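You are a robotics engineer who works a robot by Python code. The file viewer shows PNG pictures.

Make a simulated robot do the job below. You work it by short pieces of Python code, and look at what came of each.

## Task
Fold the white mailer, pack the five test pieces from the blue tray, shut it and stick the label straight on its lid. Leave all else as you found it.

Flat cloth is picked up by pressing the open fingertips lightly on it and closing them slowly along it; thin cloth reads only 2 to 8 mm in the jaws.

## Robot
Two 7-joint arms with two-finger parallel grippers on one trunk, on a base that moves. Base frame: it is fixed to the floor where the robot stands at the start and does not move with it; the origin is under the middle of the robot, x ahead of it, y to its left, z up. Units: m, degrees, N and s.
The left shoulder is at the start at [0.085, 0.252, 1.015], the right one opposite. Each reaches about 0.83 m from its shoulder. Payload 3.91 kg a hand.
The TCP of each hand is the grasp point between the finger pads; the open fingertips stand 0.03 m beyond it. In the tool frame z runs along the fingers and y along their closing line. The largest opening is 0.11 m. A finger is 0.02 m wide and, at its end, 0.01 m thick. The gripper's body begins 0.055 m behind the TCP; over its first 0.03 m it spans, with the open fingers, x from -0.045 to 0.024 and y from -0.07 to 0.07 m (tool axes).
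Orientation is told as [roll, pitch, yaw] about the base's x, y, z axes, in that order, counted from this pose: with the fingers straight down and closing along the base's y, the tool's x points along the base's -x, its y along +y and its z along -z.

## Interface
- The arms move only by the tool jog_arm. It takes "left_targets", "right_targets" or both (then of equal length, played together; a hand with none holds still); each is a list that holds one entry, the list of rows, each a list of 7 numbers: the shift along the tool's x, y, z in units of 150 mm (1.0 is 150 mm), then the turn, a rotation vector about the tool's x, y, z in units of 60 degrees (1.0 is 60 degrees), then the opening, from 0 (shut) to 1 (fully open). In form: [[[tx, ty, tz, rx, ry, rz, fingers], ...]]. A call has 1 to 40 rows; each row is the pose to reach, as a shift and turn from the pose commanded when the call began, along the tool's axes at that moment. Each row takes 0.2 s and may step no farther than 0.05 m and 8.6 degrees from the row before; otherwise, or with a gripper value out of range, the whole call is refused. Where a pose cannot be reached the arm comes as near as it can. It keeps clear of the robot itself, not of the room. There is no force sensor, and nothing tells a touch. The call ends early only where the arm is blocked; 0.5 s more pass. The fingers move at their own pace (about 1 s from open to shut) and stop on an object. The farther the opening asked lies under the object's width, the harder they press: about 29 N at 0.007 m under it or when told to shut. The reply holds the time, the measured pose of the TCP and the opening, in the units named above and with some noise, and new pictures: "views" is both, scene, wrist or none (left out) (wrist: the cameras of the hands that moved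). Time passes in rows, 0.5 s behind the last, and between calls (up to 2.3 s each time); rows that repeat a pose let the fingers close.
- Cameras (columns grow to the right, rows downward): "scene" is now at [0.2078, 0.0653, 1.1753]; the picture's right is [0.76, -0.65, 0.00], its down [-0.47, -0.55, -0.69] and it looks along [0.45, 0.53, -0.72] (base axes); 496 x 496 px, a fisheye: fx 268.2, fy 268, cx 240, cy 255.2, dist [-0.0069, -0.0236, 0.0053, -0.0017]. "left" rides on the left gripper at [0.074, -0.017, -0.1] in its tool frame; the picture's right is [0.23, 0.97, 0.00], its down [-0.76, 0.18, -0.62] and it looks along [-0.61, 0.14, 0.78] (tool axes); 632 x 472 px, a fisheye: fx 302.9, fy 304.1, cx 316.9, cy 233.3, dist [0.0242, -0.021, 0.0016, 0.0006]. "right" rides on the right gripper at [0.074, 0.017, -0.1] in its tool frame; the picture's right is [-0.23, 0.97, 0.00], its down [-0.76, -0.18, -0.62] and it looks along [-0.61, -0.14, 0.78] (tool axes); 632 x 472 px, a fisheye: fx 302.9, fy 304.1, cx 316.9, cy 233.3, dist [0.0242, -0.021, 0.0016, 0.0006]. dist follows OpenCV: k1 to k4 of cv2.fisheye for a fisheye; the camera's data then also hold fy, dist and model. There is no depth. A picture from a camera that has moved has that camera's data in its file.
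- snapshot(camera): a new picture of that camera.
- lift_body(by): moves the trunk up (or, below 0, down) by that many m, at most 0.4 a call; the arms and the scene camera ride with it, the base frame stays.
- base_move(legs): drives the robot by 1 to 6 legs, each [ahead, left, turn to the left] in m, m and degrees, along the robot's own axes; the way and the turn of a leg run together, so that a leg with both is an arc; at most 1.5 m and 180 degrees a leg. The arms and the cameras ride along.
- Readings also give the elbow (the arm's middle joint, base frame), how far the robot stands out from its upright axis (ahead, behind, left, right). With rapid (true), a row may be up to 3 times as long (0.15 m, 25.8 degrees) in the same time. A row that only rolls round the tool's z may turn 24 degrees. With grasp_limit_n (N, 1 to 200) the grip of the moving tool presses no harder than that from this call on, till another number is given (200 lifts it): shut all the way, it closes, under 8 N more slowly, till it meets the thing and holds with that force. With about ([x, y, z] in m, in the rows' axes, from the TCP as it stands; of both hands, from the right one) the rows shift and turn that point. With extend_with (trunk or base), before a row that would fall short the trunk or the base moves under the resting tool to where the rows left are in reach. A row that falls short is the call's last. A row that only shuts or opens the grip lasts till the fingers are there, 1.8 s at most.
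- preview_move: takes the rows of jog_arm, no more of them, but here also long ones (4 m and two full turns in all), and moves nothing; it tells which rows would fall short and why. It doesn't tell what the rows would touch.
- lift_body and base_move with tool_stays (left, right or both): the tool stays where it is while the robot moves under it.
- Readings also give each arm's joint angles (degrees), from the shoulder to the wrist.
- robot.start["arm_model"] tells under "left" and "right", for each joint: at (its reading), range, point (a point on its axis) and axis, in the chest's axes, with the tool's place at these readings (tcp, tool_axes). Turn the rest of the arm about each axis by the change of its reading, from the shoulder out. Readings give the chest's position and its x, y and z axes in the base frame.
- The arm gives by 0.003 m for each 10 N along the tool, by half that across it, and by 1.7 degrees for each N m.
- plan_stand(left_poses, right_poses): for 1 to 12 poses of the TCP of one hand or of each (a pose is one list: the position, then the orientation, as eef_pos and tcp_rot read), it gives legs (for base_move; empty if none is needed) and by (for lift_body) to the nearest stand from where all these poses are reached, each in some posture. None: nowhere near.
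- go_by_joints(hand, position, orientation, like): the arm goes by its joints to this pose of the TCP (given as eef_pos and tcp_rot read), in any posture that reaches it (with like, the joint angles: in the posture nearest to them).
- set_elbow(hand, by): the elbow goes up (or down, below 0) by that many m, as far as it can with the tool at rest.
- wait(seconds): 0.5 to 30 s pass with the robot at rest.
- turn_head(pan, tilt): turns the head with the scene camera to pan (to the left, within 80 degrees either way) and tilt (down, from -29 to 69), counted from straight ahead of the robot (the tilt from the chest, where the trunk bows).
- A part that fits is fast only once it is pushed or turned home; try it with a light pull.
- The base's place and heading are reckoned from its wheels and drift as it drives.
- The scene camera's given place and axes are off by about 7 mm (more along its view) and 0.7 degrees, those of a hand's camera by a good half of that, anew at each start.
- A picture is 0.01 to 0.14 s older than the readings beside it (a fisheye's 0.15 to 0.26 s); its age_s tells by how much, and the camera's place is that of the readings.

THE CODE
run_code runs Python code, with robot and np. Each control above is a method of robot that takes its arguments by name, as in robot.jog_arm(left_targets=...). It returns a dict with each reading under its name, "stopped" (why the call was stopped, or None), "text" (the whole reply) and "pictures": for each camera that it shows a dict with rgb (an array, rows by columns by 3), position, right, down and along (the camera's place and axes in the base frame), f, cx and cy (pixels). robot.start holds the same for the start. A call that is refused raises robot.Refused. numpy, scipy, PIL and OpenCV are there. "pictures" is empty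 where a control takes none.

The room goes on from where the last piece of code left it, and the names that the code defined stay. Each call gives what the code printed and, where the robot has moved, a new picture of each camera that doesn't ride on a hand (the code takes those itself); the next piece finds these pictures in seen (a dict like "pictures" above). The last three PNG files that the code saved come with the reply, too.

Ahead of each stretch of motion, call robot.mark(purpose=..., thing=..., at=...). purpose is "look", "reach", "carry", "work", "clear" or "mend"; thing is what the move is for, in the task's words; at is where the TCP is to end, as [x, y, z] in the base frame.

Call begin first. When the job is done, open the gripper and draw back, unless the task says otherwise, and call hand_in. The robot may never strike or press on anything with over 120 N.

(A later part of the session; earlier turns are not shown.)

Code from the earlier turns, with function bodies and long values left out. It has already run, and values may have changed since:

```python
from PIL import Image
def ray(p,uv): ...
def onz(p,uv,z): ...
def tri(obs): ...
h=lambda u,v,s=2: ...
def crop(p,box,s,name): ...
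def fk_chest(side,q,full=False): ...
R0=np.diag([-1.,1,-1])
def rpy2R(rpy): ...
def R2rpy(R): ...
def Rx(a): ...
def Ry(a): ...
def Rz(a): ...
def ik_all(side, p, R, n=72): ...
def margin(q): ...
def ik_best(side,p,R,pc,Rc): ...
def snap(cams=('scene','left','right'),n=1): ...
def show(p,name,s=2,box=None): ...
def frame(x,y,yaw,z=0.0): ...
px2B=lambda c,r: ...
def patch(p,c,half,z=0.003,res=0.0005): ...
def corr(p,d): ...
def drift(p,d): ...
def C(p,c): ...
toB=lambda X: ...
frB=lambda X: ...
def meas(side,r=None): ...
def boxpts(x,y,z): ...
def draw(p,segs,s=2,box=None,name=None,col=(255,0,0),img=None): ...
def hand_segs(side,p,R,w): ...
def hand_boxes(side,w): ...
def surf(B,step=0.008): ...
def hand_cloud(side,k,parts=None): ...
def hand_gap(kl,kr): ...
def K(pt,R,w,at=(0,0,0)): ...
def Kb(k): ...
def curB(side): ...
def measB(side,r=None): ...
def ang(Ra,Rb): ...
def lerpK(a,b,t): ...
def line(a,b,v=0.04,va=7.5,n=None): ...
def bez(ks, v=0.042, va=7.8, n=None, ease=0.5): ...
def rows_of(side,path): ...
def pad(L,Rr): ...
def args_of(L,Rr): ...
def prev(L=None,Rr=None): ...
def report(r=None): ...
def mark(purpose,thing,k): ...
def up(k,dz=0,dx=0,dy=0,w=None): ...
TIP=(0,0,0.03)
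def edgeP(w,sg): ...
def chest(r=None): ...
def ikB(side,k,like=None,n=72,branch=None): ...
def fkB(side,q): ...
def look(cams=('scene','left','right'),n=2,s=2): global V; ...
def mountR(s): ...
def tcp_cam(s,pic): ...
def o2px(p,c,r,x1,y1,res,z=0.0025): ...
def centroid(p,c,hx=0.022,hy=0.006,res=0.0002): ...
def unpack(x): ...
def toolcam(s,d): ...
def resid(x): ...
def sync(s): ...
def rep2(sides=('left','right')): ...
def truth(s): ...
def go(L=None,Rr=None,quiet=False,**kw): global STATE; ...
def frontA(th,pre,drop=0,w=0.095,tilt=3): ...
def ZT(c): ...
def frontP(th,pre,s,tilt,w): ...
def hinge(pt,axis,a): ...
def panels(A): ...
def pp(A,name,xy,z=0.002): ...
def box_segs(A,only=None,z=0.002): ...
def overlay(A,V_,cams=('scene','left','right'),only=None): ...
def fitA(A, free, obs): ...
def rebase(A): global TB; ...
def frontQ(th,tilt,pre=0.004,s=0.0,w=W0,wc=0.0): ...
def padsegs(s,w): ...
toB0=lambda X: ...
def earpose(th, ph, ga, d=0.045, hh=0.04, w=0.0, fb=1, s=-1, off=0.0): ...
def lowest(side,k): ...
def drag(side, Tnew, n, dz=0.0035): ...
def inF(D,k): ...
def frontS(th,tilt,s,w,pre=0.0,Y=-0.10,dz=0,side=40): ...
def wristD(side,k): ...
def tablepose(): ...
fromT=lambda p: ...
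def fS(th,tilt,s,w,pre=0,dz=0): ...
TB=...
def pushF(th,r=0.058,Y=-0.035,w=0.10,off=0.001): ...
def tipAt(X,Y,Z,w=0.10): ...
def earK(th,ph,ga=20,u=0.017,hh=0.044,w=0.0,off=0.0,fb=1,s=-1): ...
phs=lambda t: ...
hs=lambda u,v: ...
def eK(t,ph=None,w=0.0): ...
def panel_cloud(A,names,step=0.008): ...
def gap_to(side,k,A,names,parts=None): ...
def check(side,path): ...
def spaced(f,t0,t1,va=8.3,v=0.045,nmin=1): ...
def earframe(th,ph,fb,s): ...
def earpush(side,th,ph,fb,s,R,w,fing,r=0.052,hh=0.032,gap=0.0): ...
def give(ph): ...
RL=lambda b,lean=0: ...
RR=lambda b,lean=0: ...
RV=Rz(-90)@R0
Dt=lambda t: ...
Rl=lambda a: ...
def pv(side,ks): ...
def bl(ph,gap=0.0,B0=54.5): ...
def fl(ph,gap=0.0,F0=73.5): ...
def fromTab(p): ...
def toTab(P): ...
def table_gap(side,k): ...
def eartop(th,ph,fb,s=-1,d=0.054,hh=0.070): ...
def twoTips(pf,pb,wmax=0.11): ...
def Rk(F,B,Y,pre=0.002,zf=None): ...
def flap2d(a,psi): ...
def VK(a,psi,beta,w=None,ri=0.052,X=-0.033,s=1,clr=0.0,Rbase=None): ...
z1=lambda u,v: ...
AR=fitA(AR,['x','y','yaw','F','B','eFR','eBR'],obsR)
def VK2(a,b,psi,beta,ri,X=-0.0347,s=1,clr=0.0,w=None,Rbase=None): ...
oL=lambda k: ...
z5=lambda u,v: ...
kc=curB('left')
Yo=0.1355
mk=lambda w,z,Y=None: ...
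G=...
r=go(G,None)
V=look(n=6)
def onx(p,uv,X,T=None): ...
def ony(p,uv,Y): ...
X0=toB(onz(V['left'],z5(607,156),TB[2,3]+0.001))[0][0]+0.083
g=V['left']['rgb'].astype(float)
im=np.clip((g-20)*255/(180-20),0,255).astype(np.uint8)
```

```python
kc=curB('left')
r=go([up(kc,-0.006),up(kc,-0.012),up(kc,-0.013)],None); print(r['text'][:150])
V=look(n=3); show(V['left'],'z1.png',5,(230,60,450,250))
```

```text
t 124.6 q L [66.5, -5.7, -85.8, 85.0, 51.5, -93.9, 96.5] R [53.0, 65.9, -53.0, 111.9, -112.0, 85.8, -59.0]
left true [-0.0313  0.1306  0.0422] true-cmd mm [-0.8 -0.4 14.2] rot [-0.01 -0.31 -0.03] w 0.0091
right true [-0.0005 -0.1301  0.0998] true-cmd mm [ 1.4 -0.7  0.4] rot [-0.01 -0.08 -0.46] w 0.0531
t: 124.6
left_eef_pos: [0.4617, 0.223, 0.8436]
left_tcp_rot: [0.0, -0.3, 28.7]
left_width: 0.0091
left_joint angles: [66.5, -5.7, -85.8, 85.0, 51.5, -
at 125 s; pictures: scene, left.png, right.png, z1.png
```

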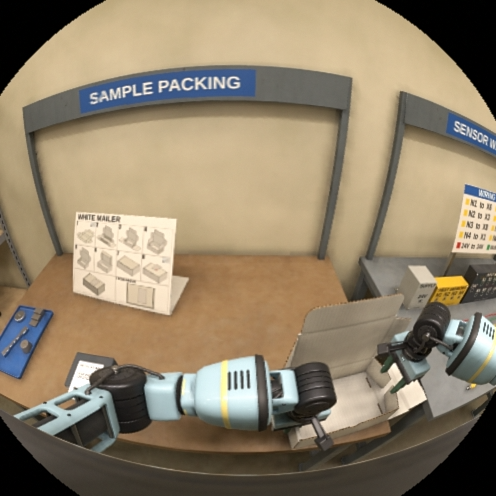

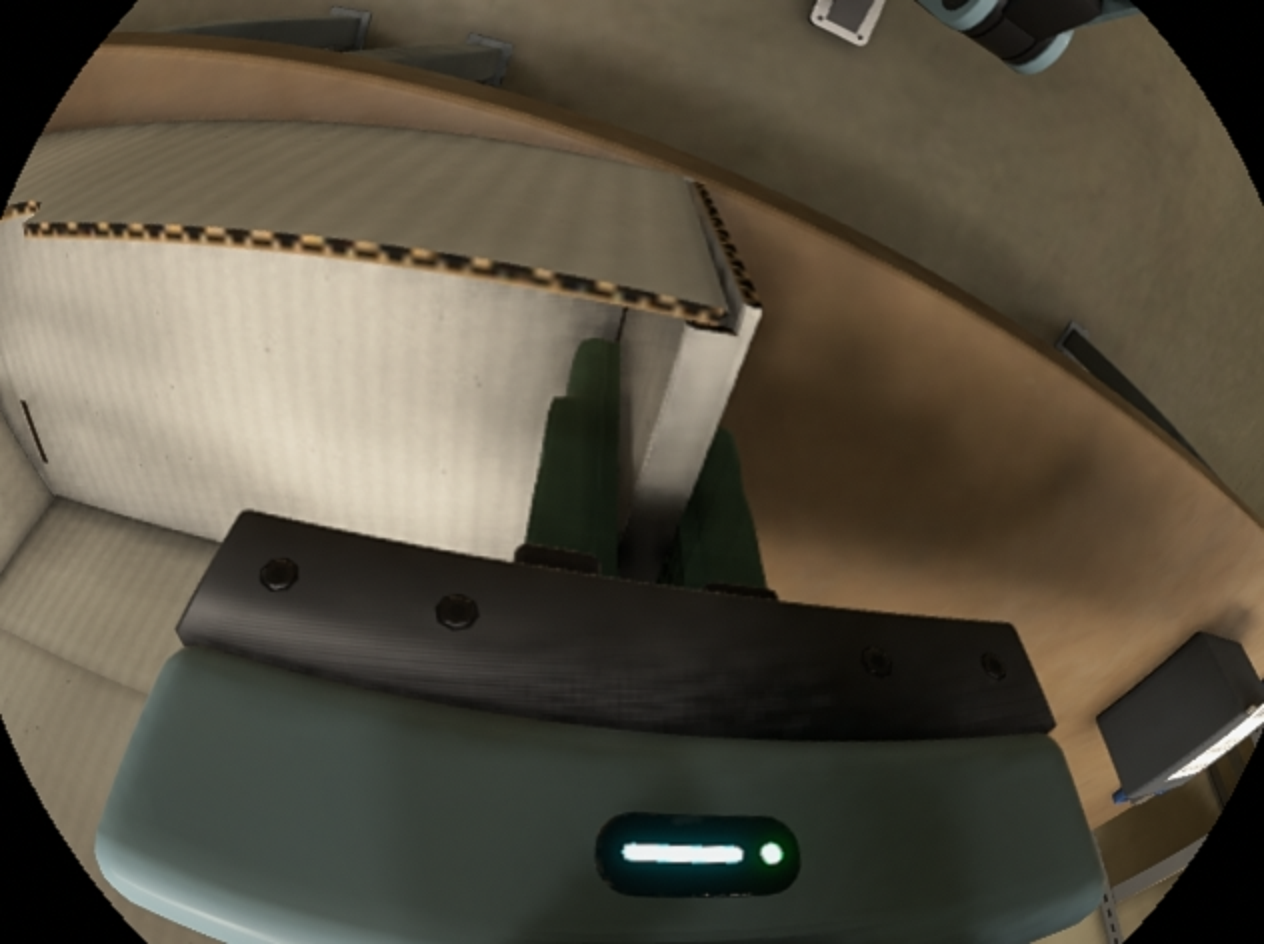

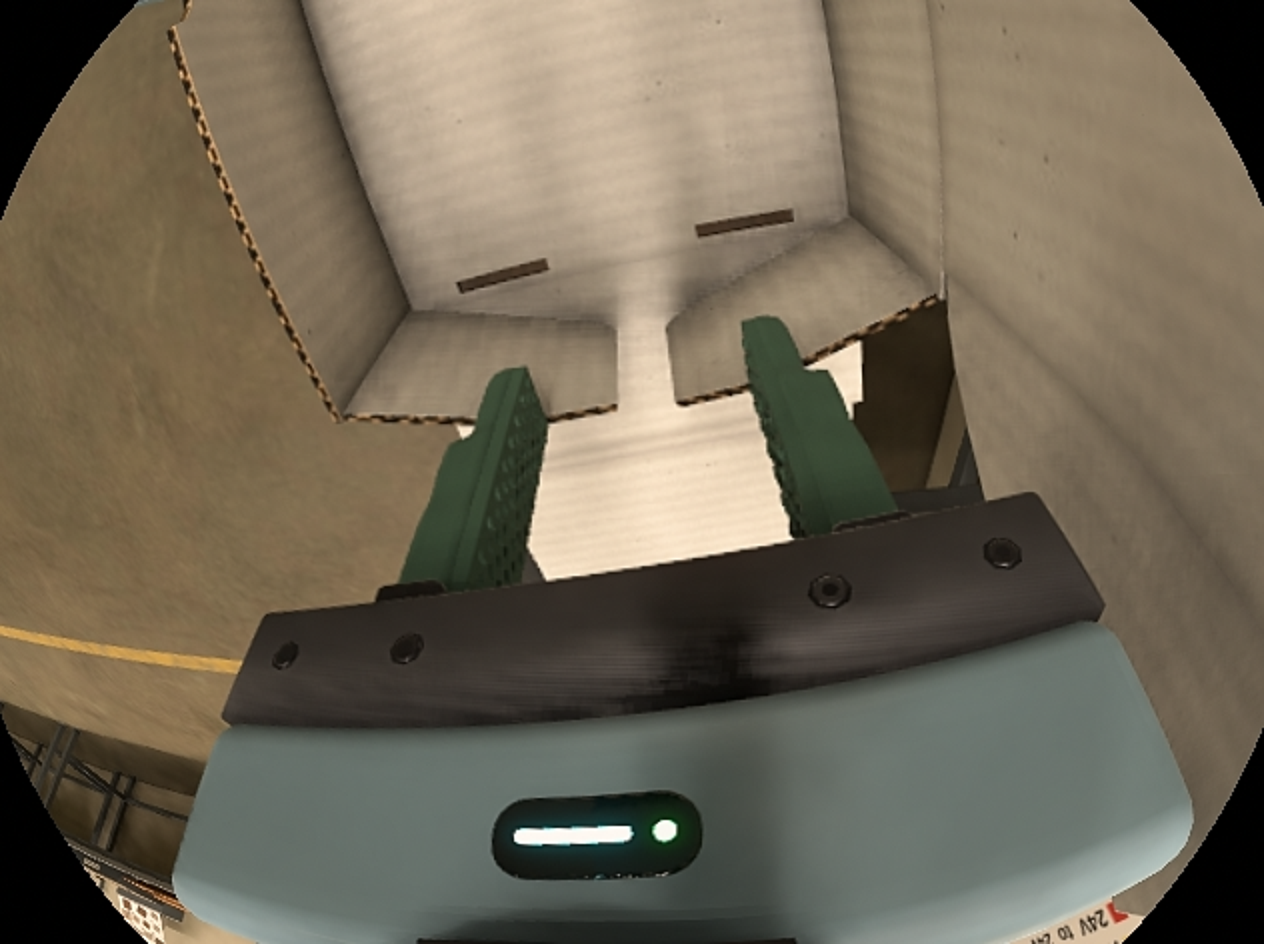

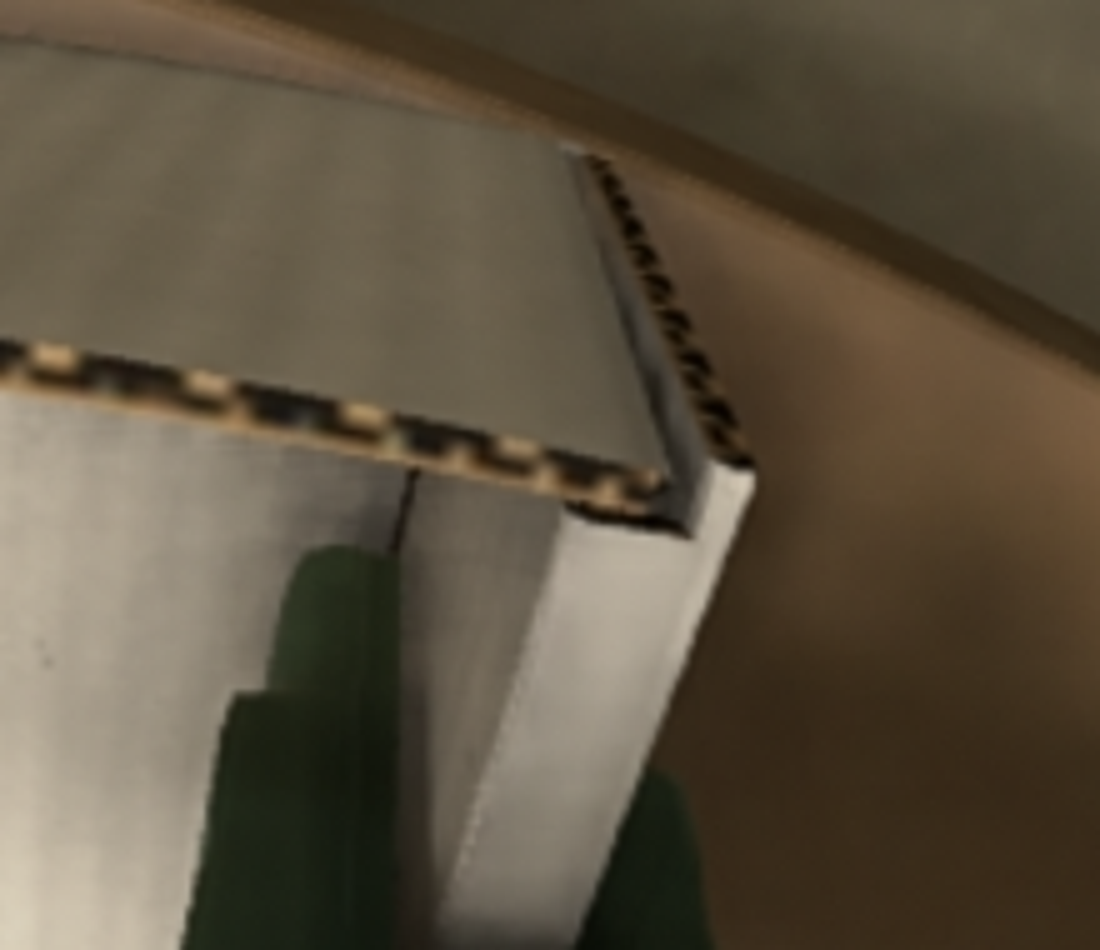

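```python
kc=curB('left')
r=go([up(kc,0.011),up(kc,0.0115,w=0.024),up(kc,0.0115,w=0.024)],None); print(r['text'][:150])
V=look(n=3); show(V['left'],'z1.png',5,(230,60,450,250))
```

```text
t 125.5 q L [66.3, -5.5, -86.0, 85.3, 51.1, -93.7, 96.6] R [53.0, 66.0, -52.9, 112.2, -111.8, 85.9, -58.8]
left true [-0.0312  0.1308  0.0387] true-cmd mm [-0.7 -0.2 -0.8] rot [ 0.12 -0.41 -0.13] w 0.024
right true [-0.0004 -0.1305  0.0999] true-cmd mm [ 1.5 -1.1  0.5] rot [ 0.16 -0.   -0.5 ] w 0.0536
t: 125.5
left_eef_pos: [0.4624, 0.2236, 0.839]
left_tcp_rot: [0.1, -0.4, 28.6]
left_width: 0.024
left_joint angles: [66.3, -5.5, -86.0, 85.3, 51.1, -9
at 126 s; pictures: scene, left.png, right.png, z1.png
```

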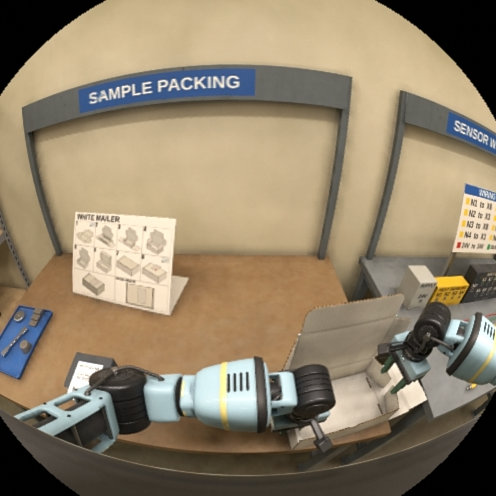

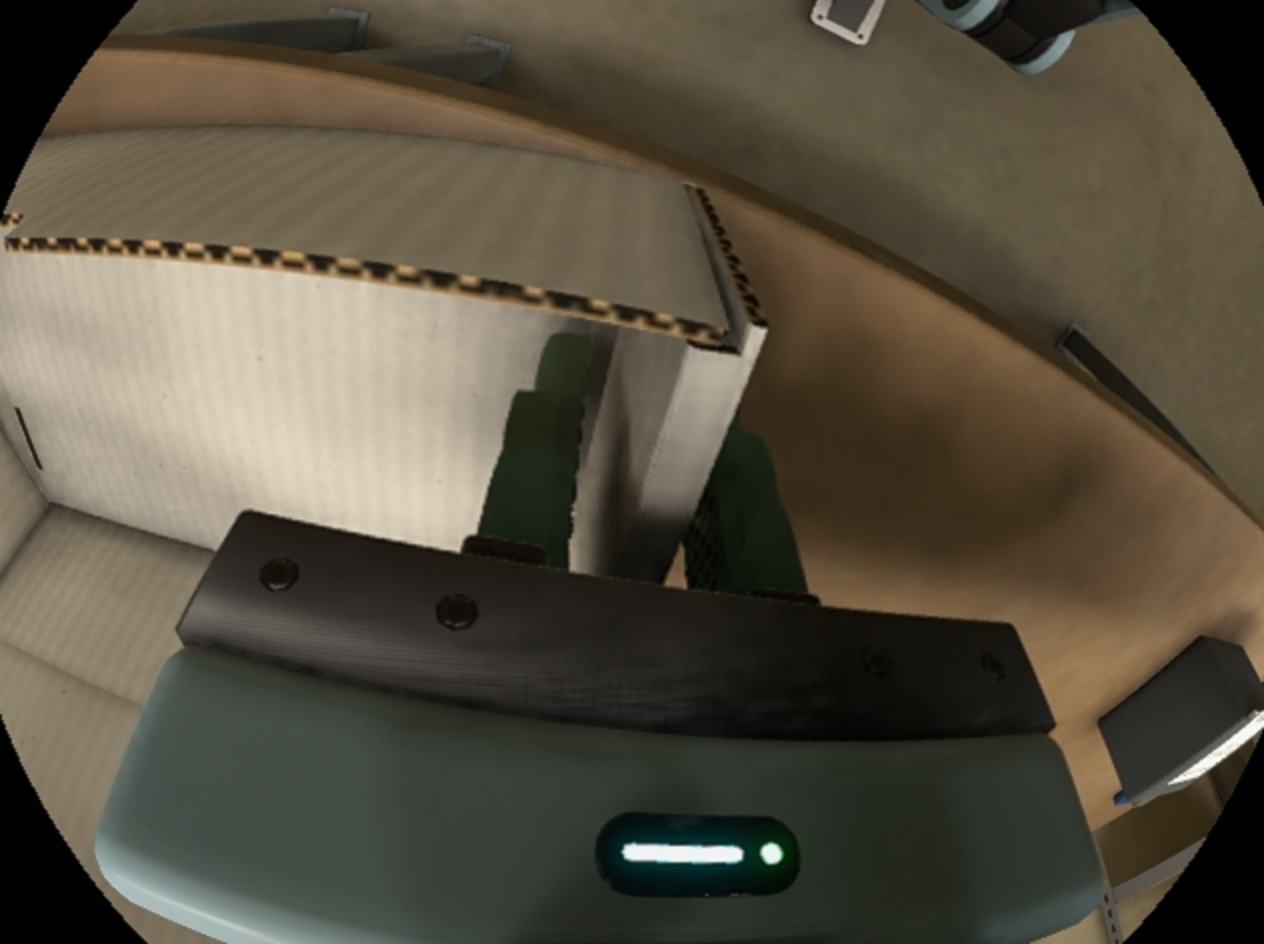

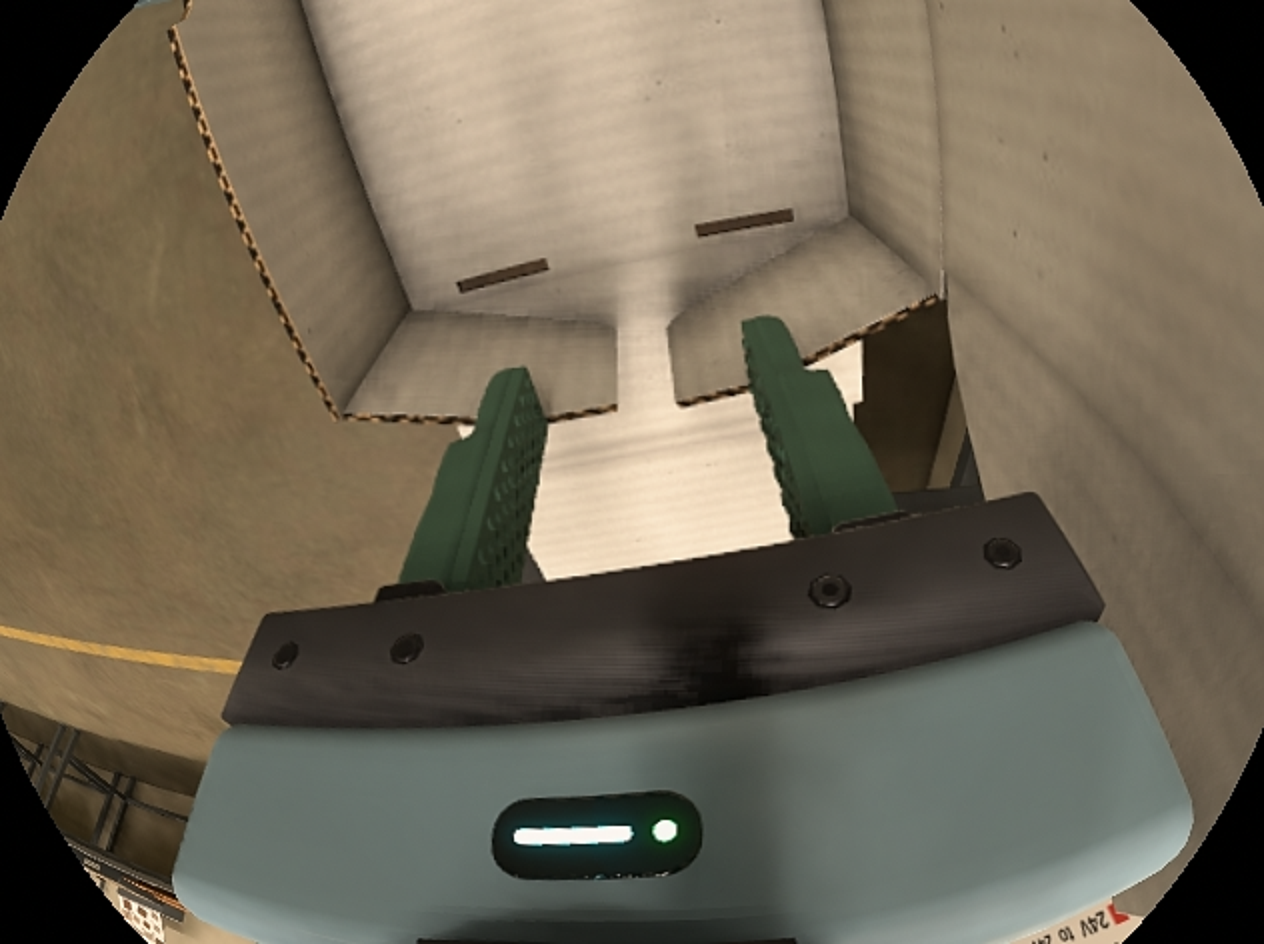

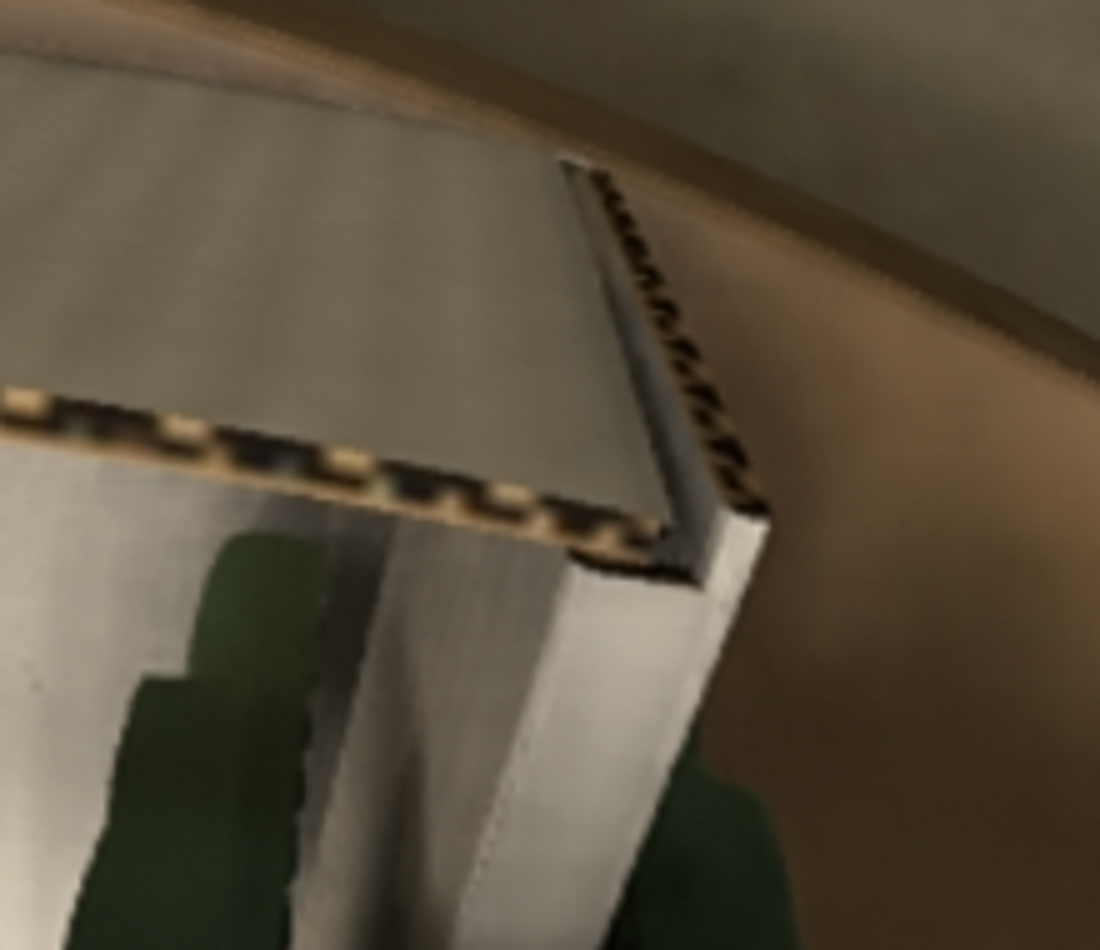

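```python
V=look(n=3)
obs=[(V['right'],'base',(-.060,-.1222),h(458,287)),(V['right'],'base',(-.0267,-.1222),h(547,265)),(V['right'],'base',(.0267,-.1222),h(696,231)),(V['right'],'base',(.060,-.1222),h(792,215)),
     (V['right'],'F',(-.1567,-.1253,0.001),h(337,416)),(V['right'],'B',(.1555,-.1253,0.001),h(941,297)),
     (V['right'],'eFR',(-.139,-.2032,0.001),h(617,408)),(V['right'],'eBR',(.139,-.2032,0.001),h(678,405)),
     (V['left'],'aL',(-.083,.128,0.0),h(702,187)),(V['left'],'aL',(-.083,.2045,0.0),h(768,327)),(V['left'],'F',(-.1567,.1253,0.001),h(724,334))]
A1=dict(AR); A1.update(aL=90,bL=90,cL=90,eFL=90,eBL=90,aR=0,F=88,B=88)
A1=fitA(A1,['x','y','yaw','F','B','eFR','eBR'],obs); A=rebase(A1); tablepose(); overlay(A,V); sync('left'); print(curB('left'),curB('right'))
```

```text
{'x': 0.0005, 'y': 0.0054, 'yaw': -1.1756, 'F': 91.1265, 'B': 90.7188, 'eFR': 69.3214, 'eBR': 66.9859} res [-0.5 -1.5 -1.  -1.9  0.5 -1.1  0.  -0.9 -1.5  0.4  0.4 -1.3  0.   0.  -1.2  0.9 -1.2 -1.2 -2.5 -0.3  0.6  0.9]
box in table frame [-0.0921 -0.2385] 7.48
(array([-0.0342,  0.1247,  0.0387]), array([[-1.    , -0.0054,  0.0071],
       [-0.0054,  1.    ,  0.0022],
       [-0.0071,  0.0021, -1.    ]]), 0.024) (array([ 0.0003, -0.1348,  0.0994]), array([[-0.0261,  0.9996,  0.0141],
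       [ 0.9997,  0.0261,  0.0004],
       [ 0.    ,  0.0141, -0.9999]]), np.float64(0.054122978112544885))
at 126 s; pictures: scene.png, left.png, right.png
```

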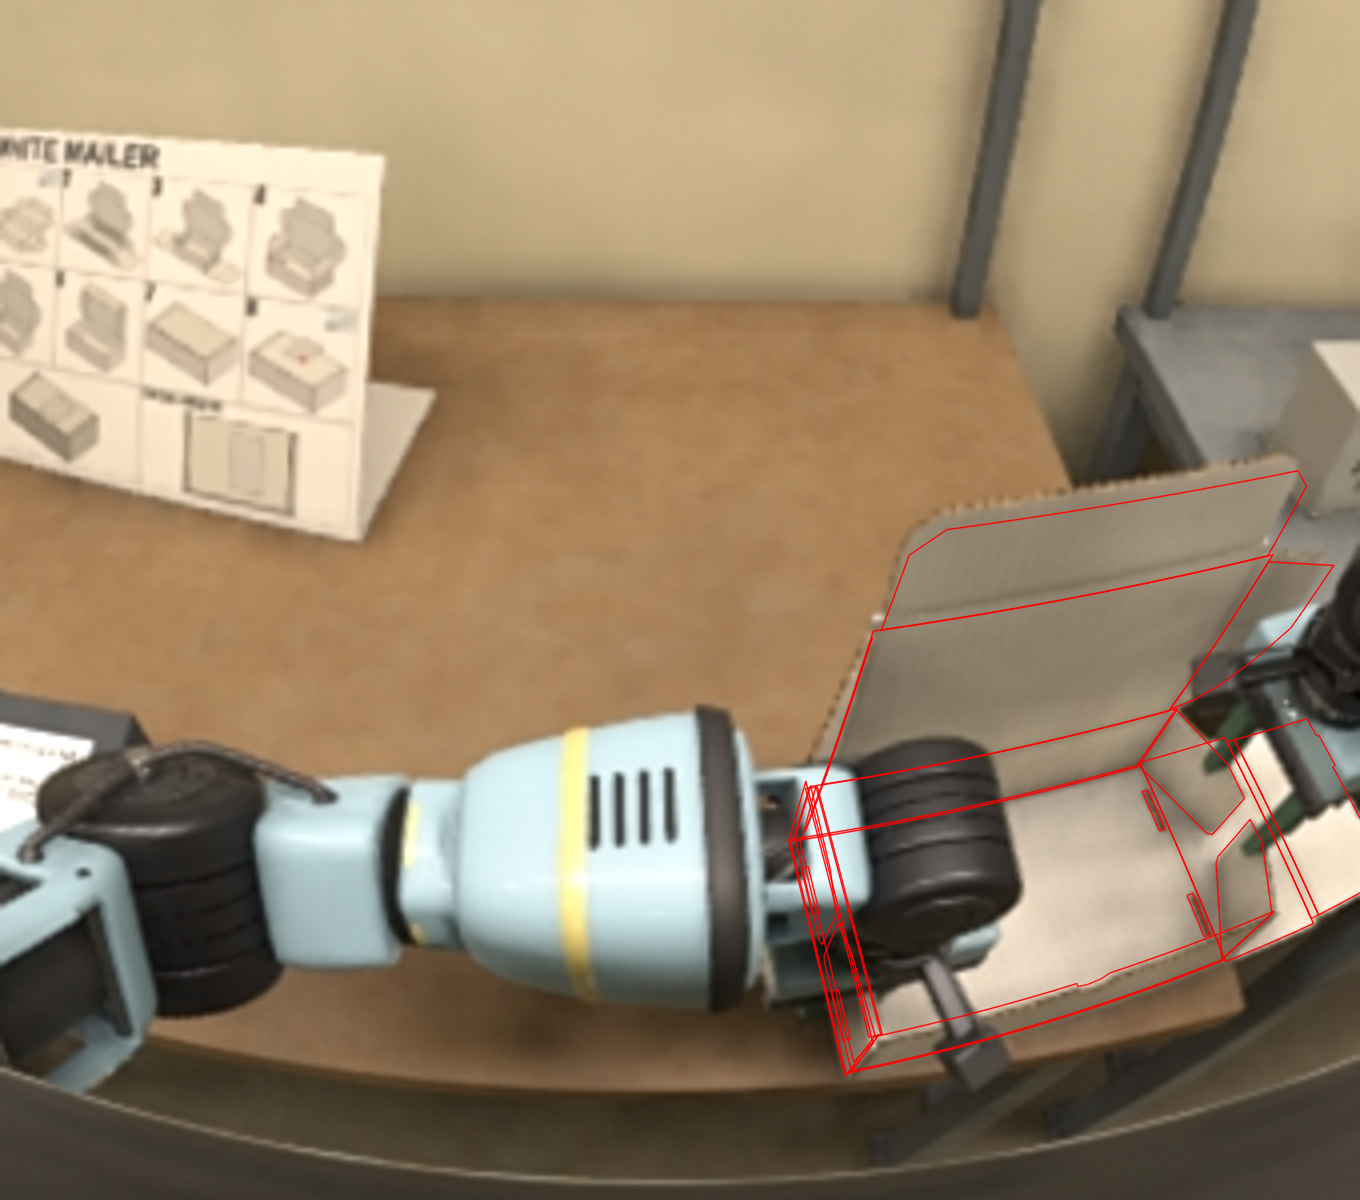

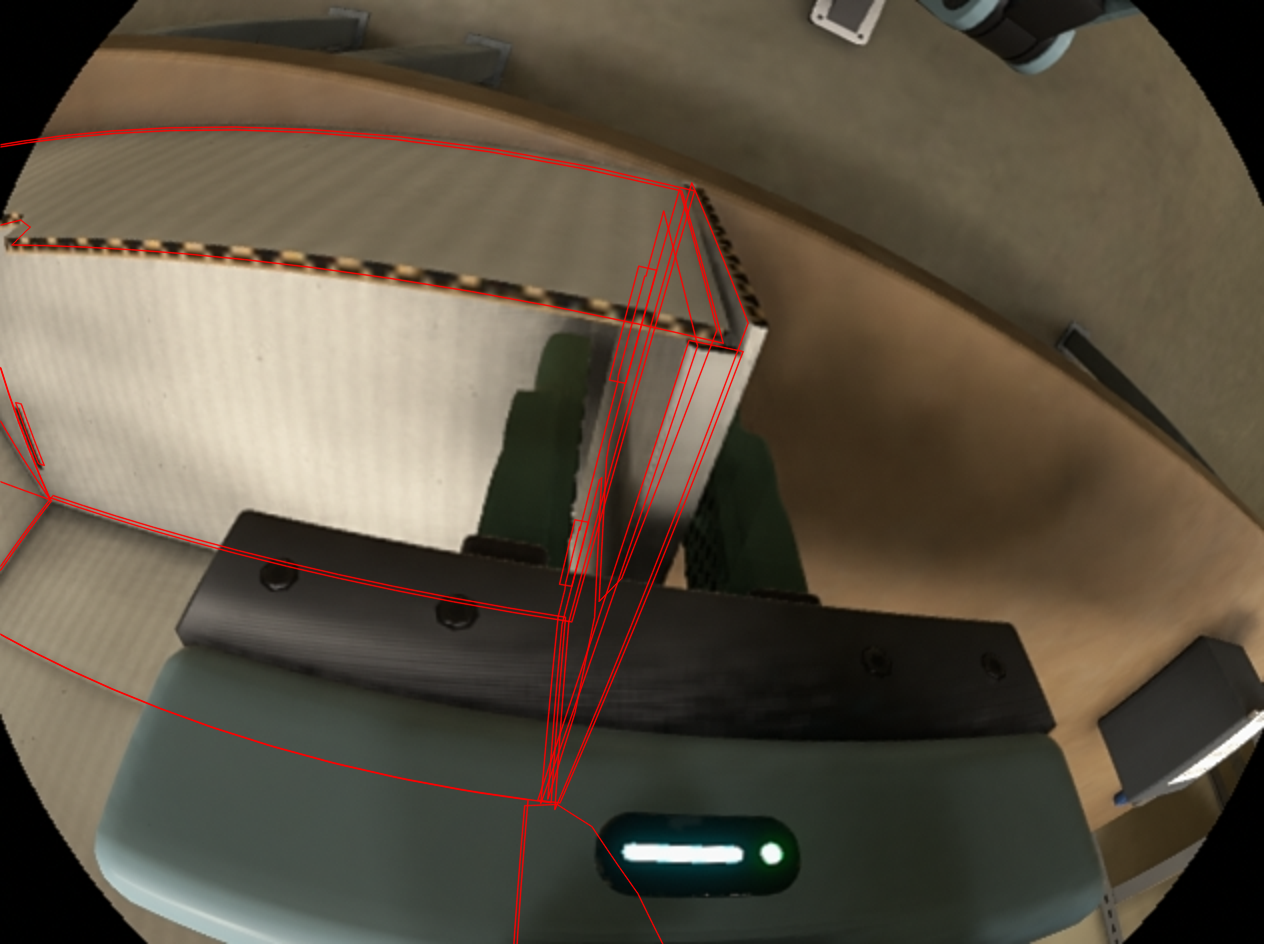

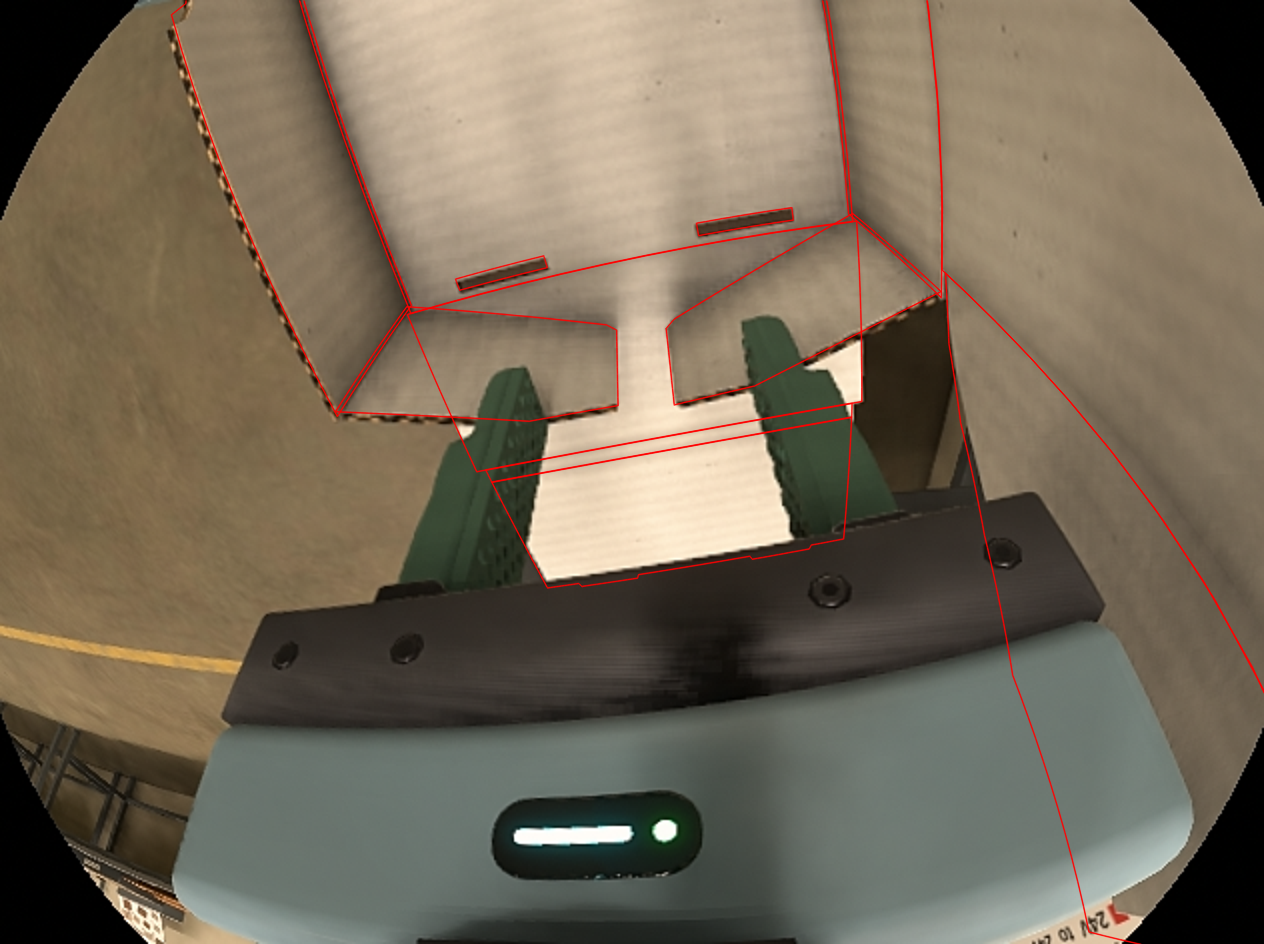

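```python
kL=curB('left'); kR=curB('right')
kLp=(np.array([-0.034,0.1245,0.0387]),R0,0.0)
mark('clear','white mailer: right ears',up(kR,0.008,0,-0.012))
r=go([kLp,up(kLp,-0.004)],[up(kR,0.007,0,-0.002),up(kR,0.010,0,-0.014)])
V=look(n=3); overlay(A,V,cams=('left','right'))
```

```text
t 127.1 q L [66.2, -5.6, -85.9, 84.9, 51.4, -93.4, 95.9] R [53.1, 67.6, -52.2, 111.3, -110.2, 85.4, -61.0]
left true [-0.0352  0.1243  0.0387] true-cmd mm [-1.2 -0.2  4. ] rot [-0.14  0.07 -0.1 ] w 0.009
right true [ 0.0011 -0.1488  0.1058] true-cmd mm [ 0.8  0.  -3.6] rot [ 0.4   0.12 -0.35] w 0.054
at 127 s; pictures: scene, scene.png, left.png, right.png
```

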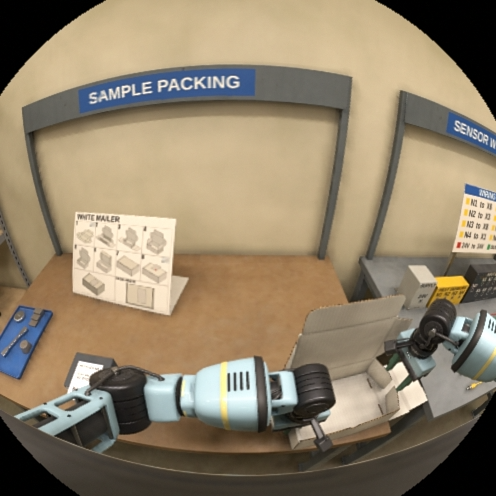

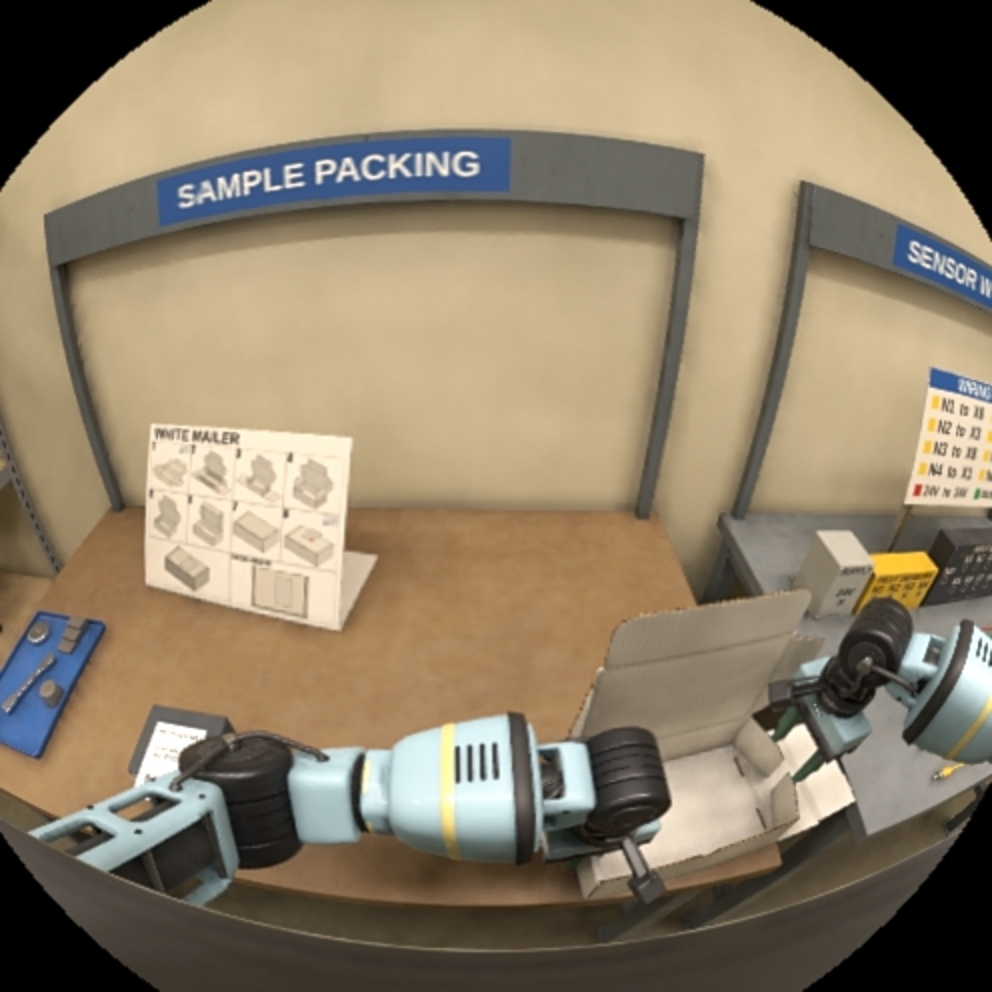

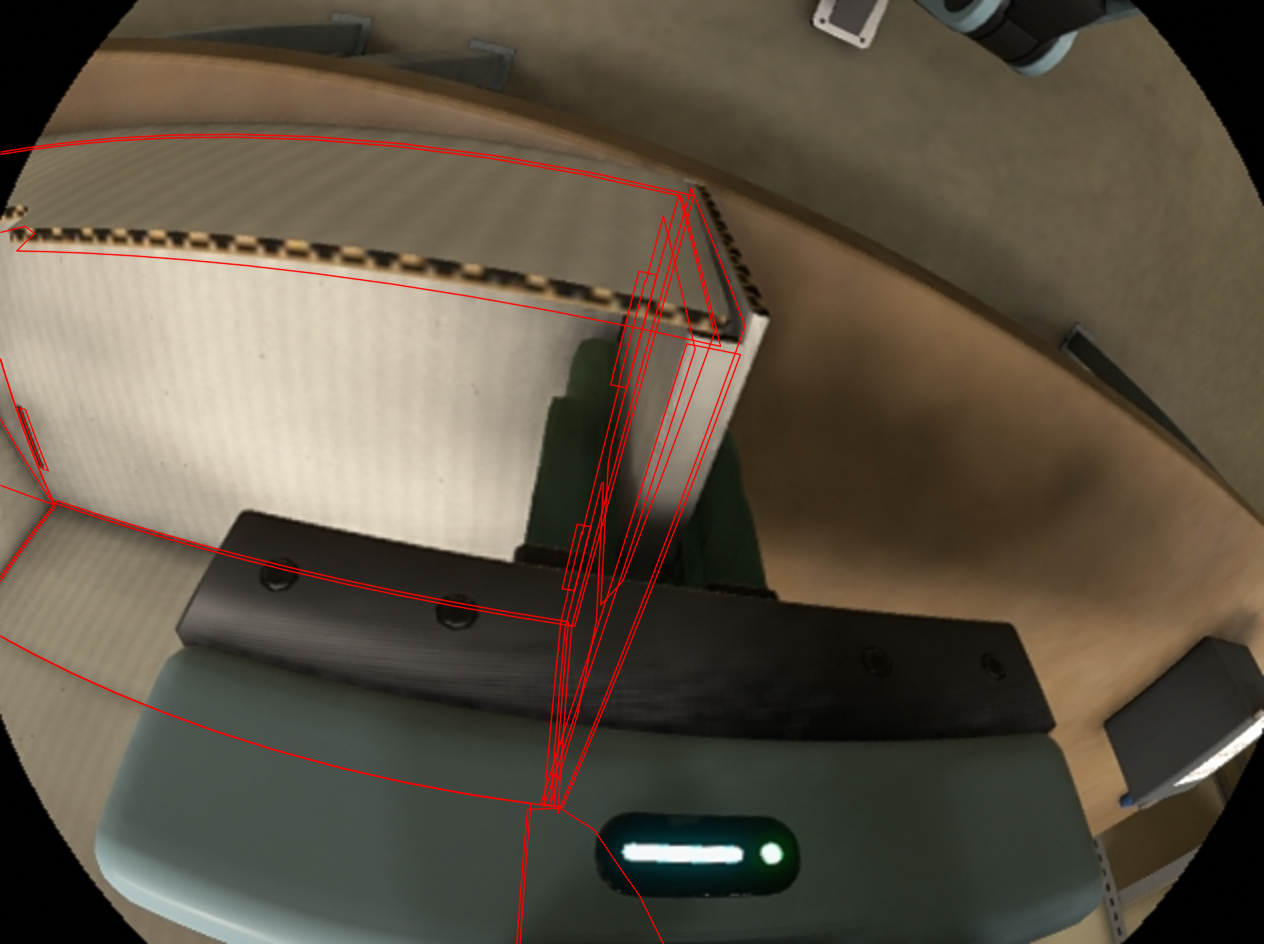

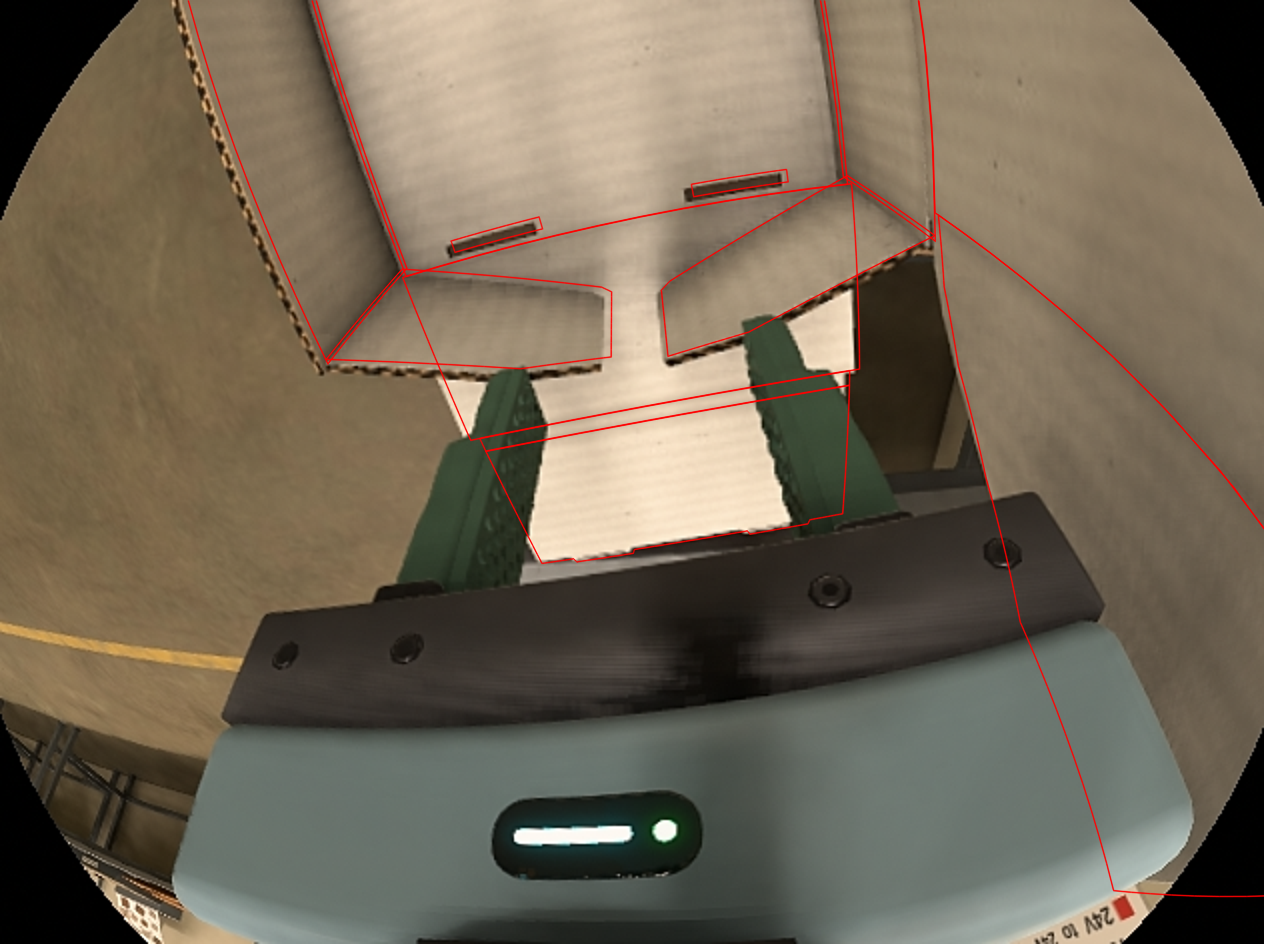

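```python
sync('right')
x0=-0.001
tabR=[(-0.166,0.066,0.048),(-0.167,0.035,0.045),(-0.143,0.028,0.045),(-0.116,0.028,0.048),(-0.096,0.028,0.066),(-0.084,0.028,0.088),(-0.079,0.028,0.108),(-0.079,0.028,0.108),(-0.083,0.028,0.086),(-0.093,0.028,0.064),(-0.120,0.030,0.045),(-0.150,0.036,0.03)]
E=[K((x0,y,z),RV,w,TIP) for y,z,w in tabR]
print(check('right',E),[round(gap_to('right',k,A,['F','B','lid','dR','base']),3) for k in E]); prev(None,E)
```

```text
[] [0.007, 0.008, 0.009, 0.009, 0.009, 0.009, 0.009, 0.009, 0.009, 0.009, 0.009, 0.009]
rows 12 min hand gap 0.049 at 6
every row is in reach
at 127 s; pictures: scene
```

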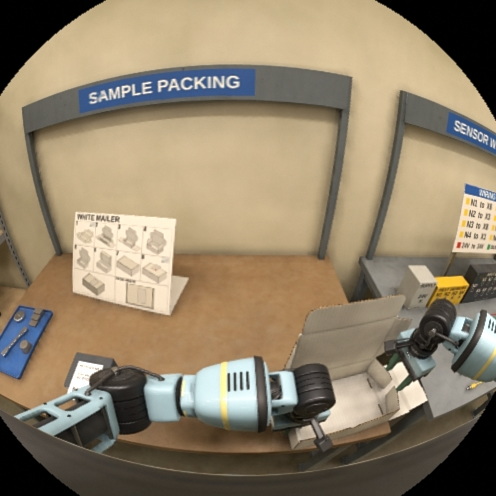

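```python
E[0]=K((x0,-0.166,0.073),RV,0.048,TIP); E[1]=K((x0,-0.168,0.038),RV,0.045,TIP)
mark('work','white mailer: right ears',E[6])
r=go(None,E)
V=look(n=3); A.update(eFR=84,eBR=84,F=89.5,B=89.5); overlay(A,V,cams=('left','right'))
```

```text
t 129.9 q L [66.2, -5.6, -85.9, 84.9, 51.4, -93.4, 95.9] R [49.9, 65.6, -53.9, 108.1, -114.1, 82.1, -60.7]
left true [-0.0353  0.1244  0.0387] true-cmd mm [-1.3 -0.1  4. ] rot [-0.13  0.07 -0.1 ] w 0.009
right true [-0.0026 -0.1507  0.067 ] true-cmd mm [-1.6 -0.7  1. ] rot [-0.41  0.03  0.06] w 0.0303
at 130 s; pictures: scene, scene.png, left.png, right.png
```

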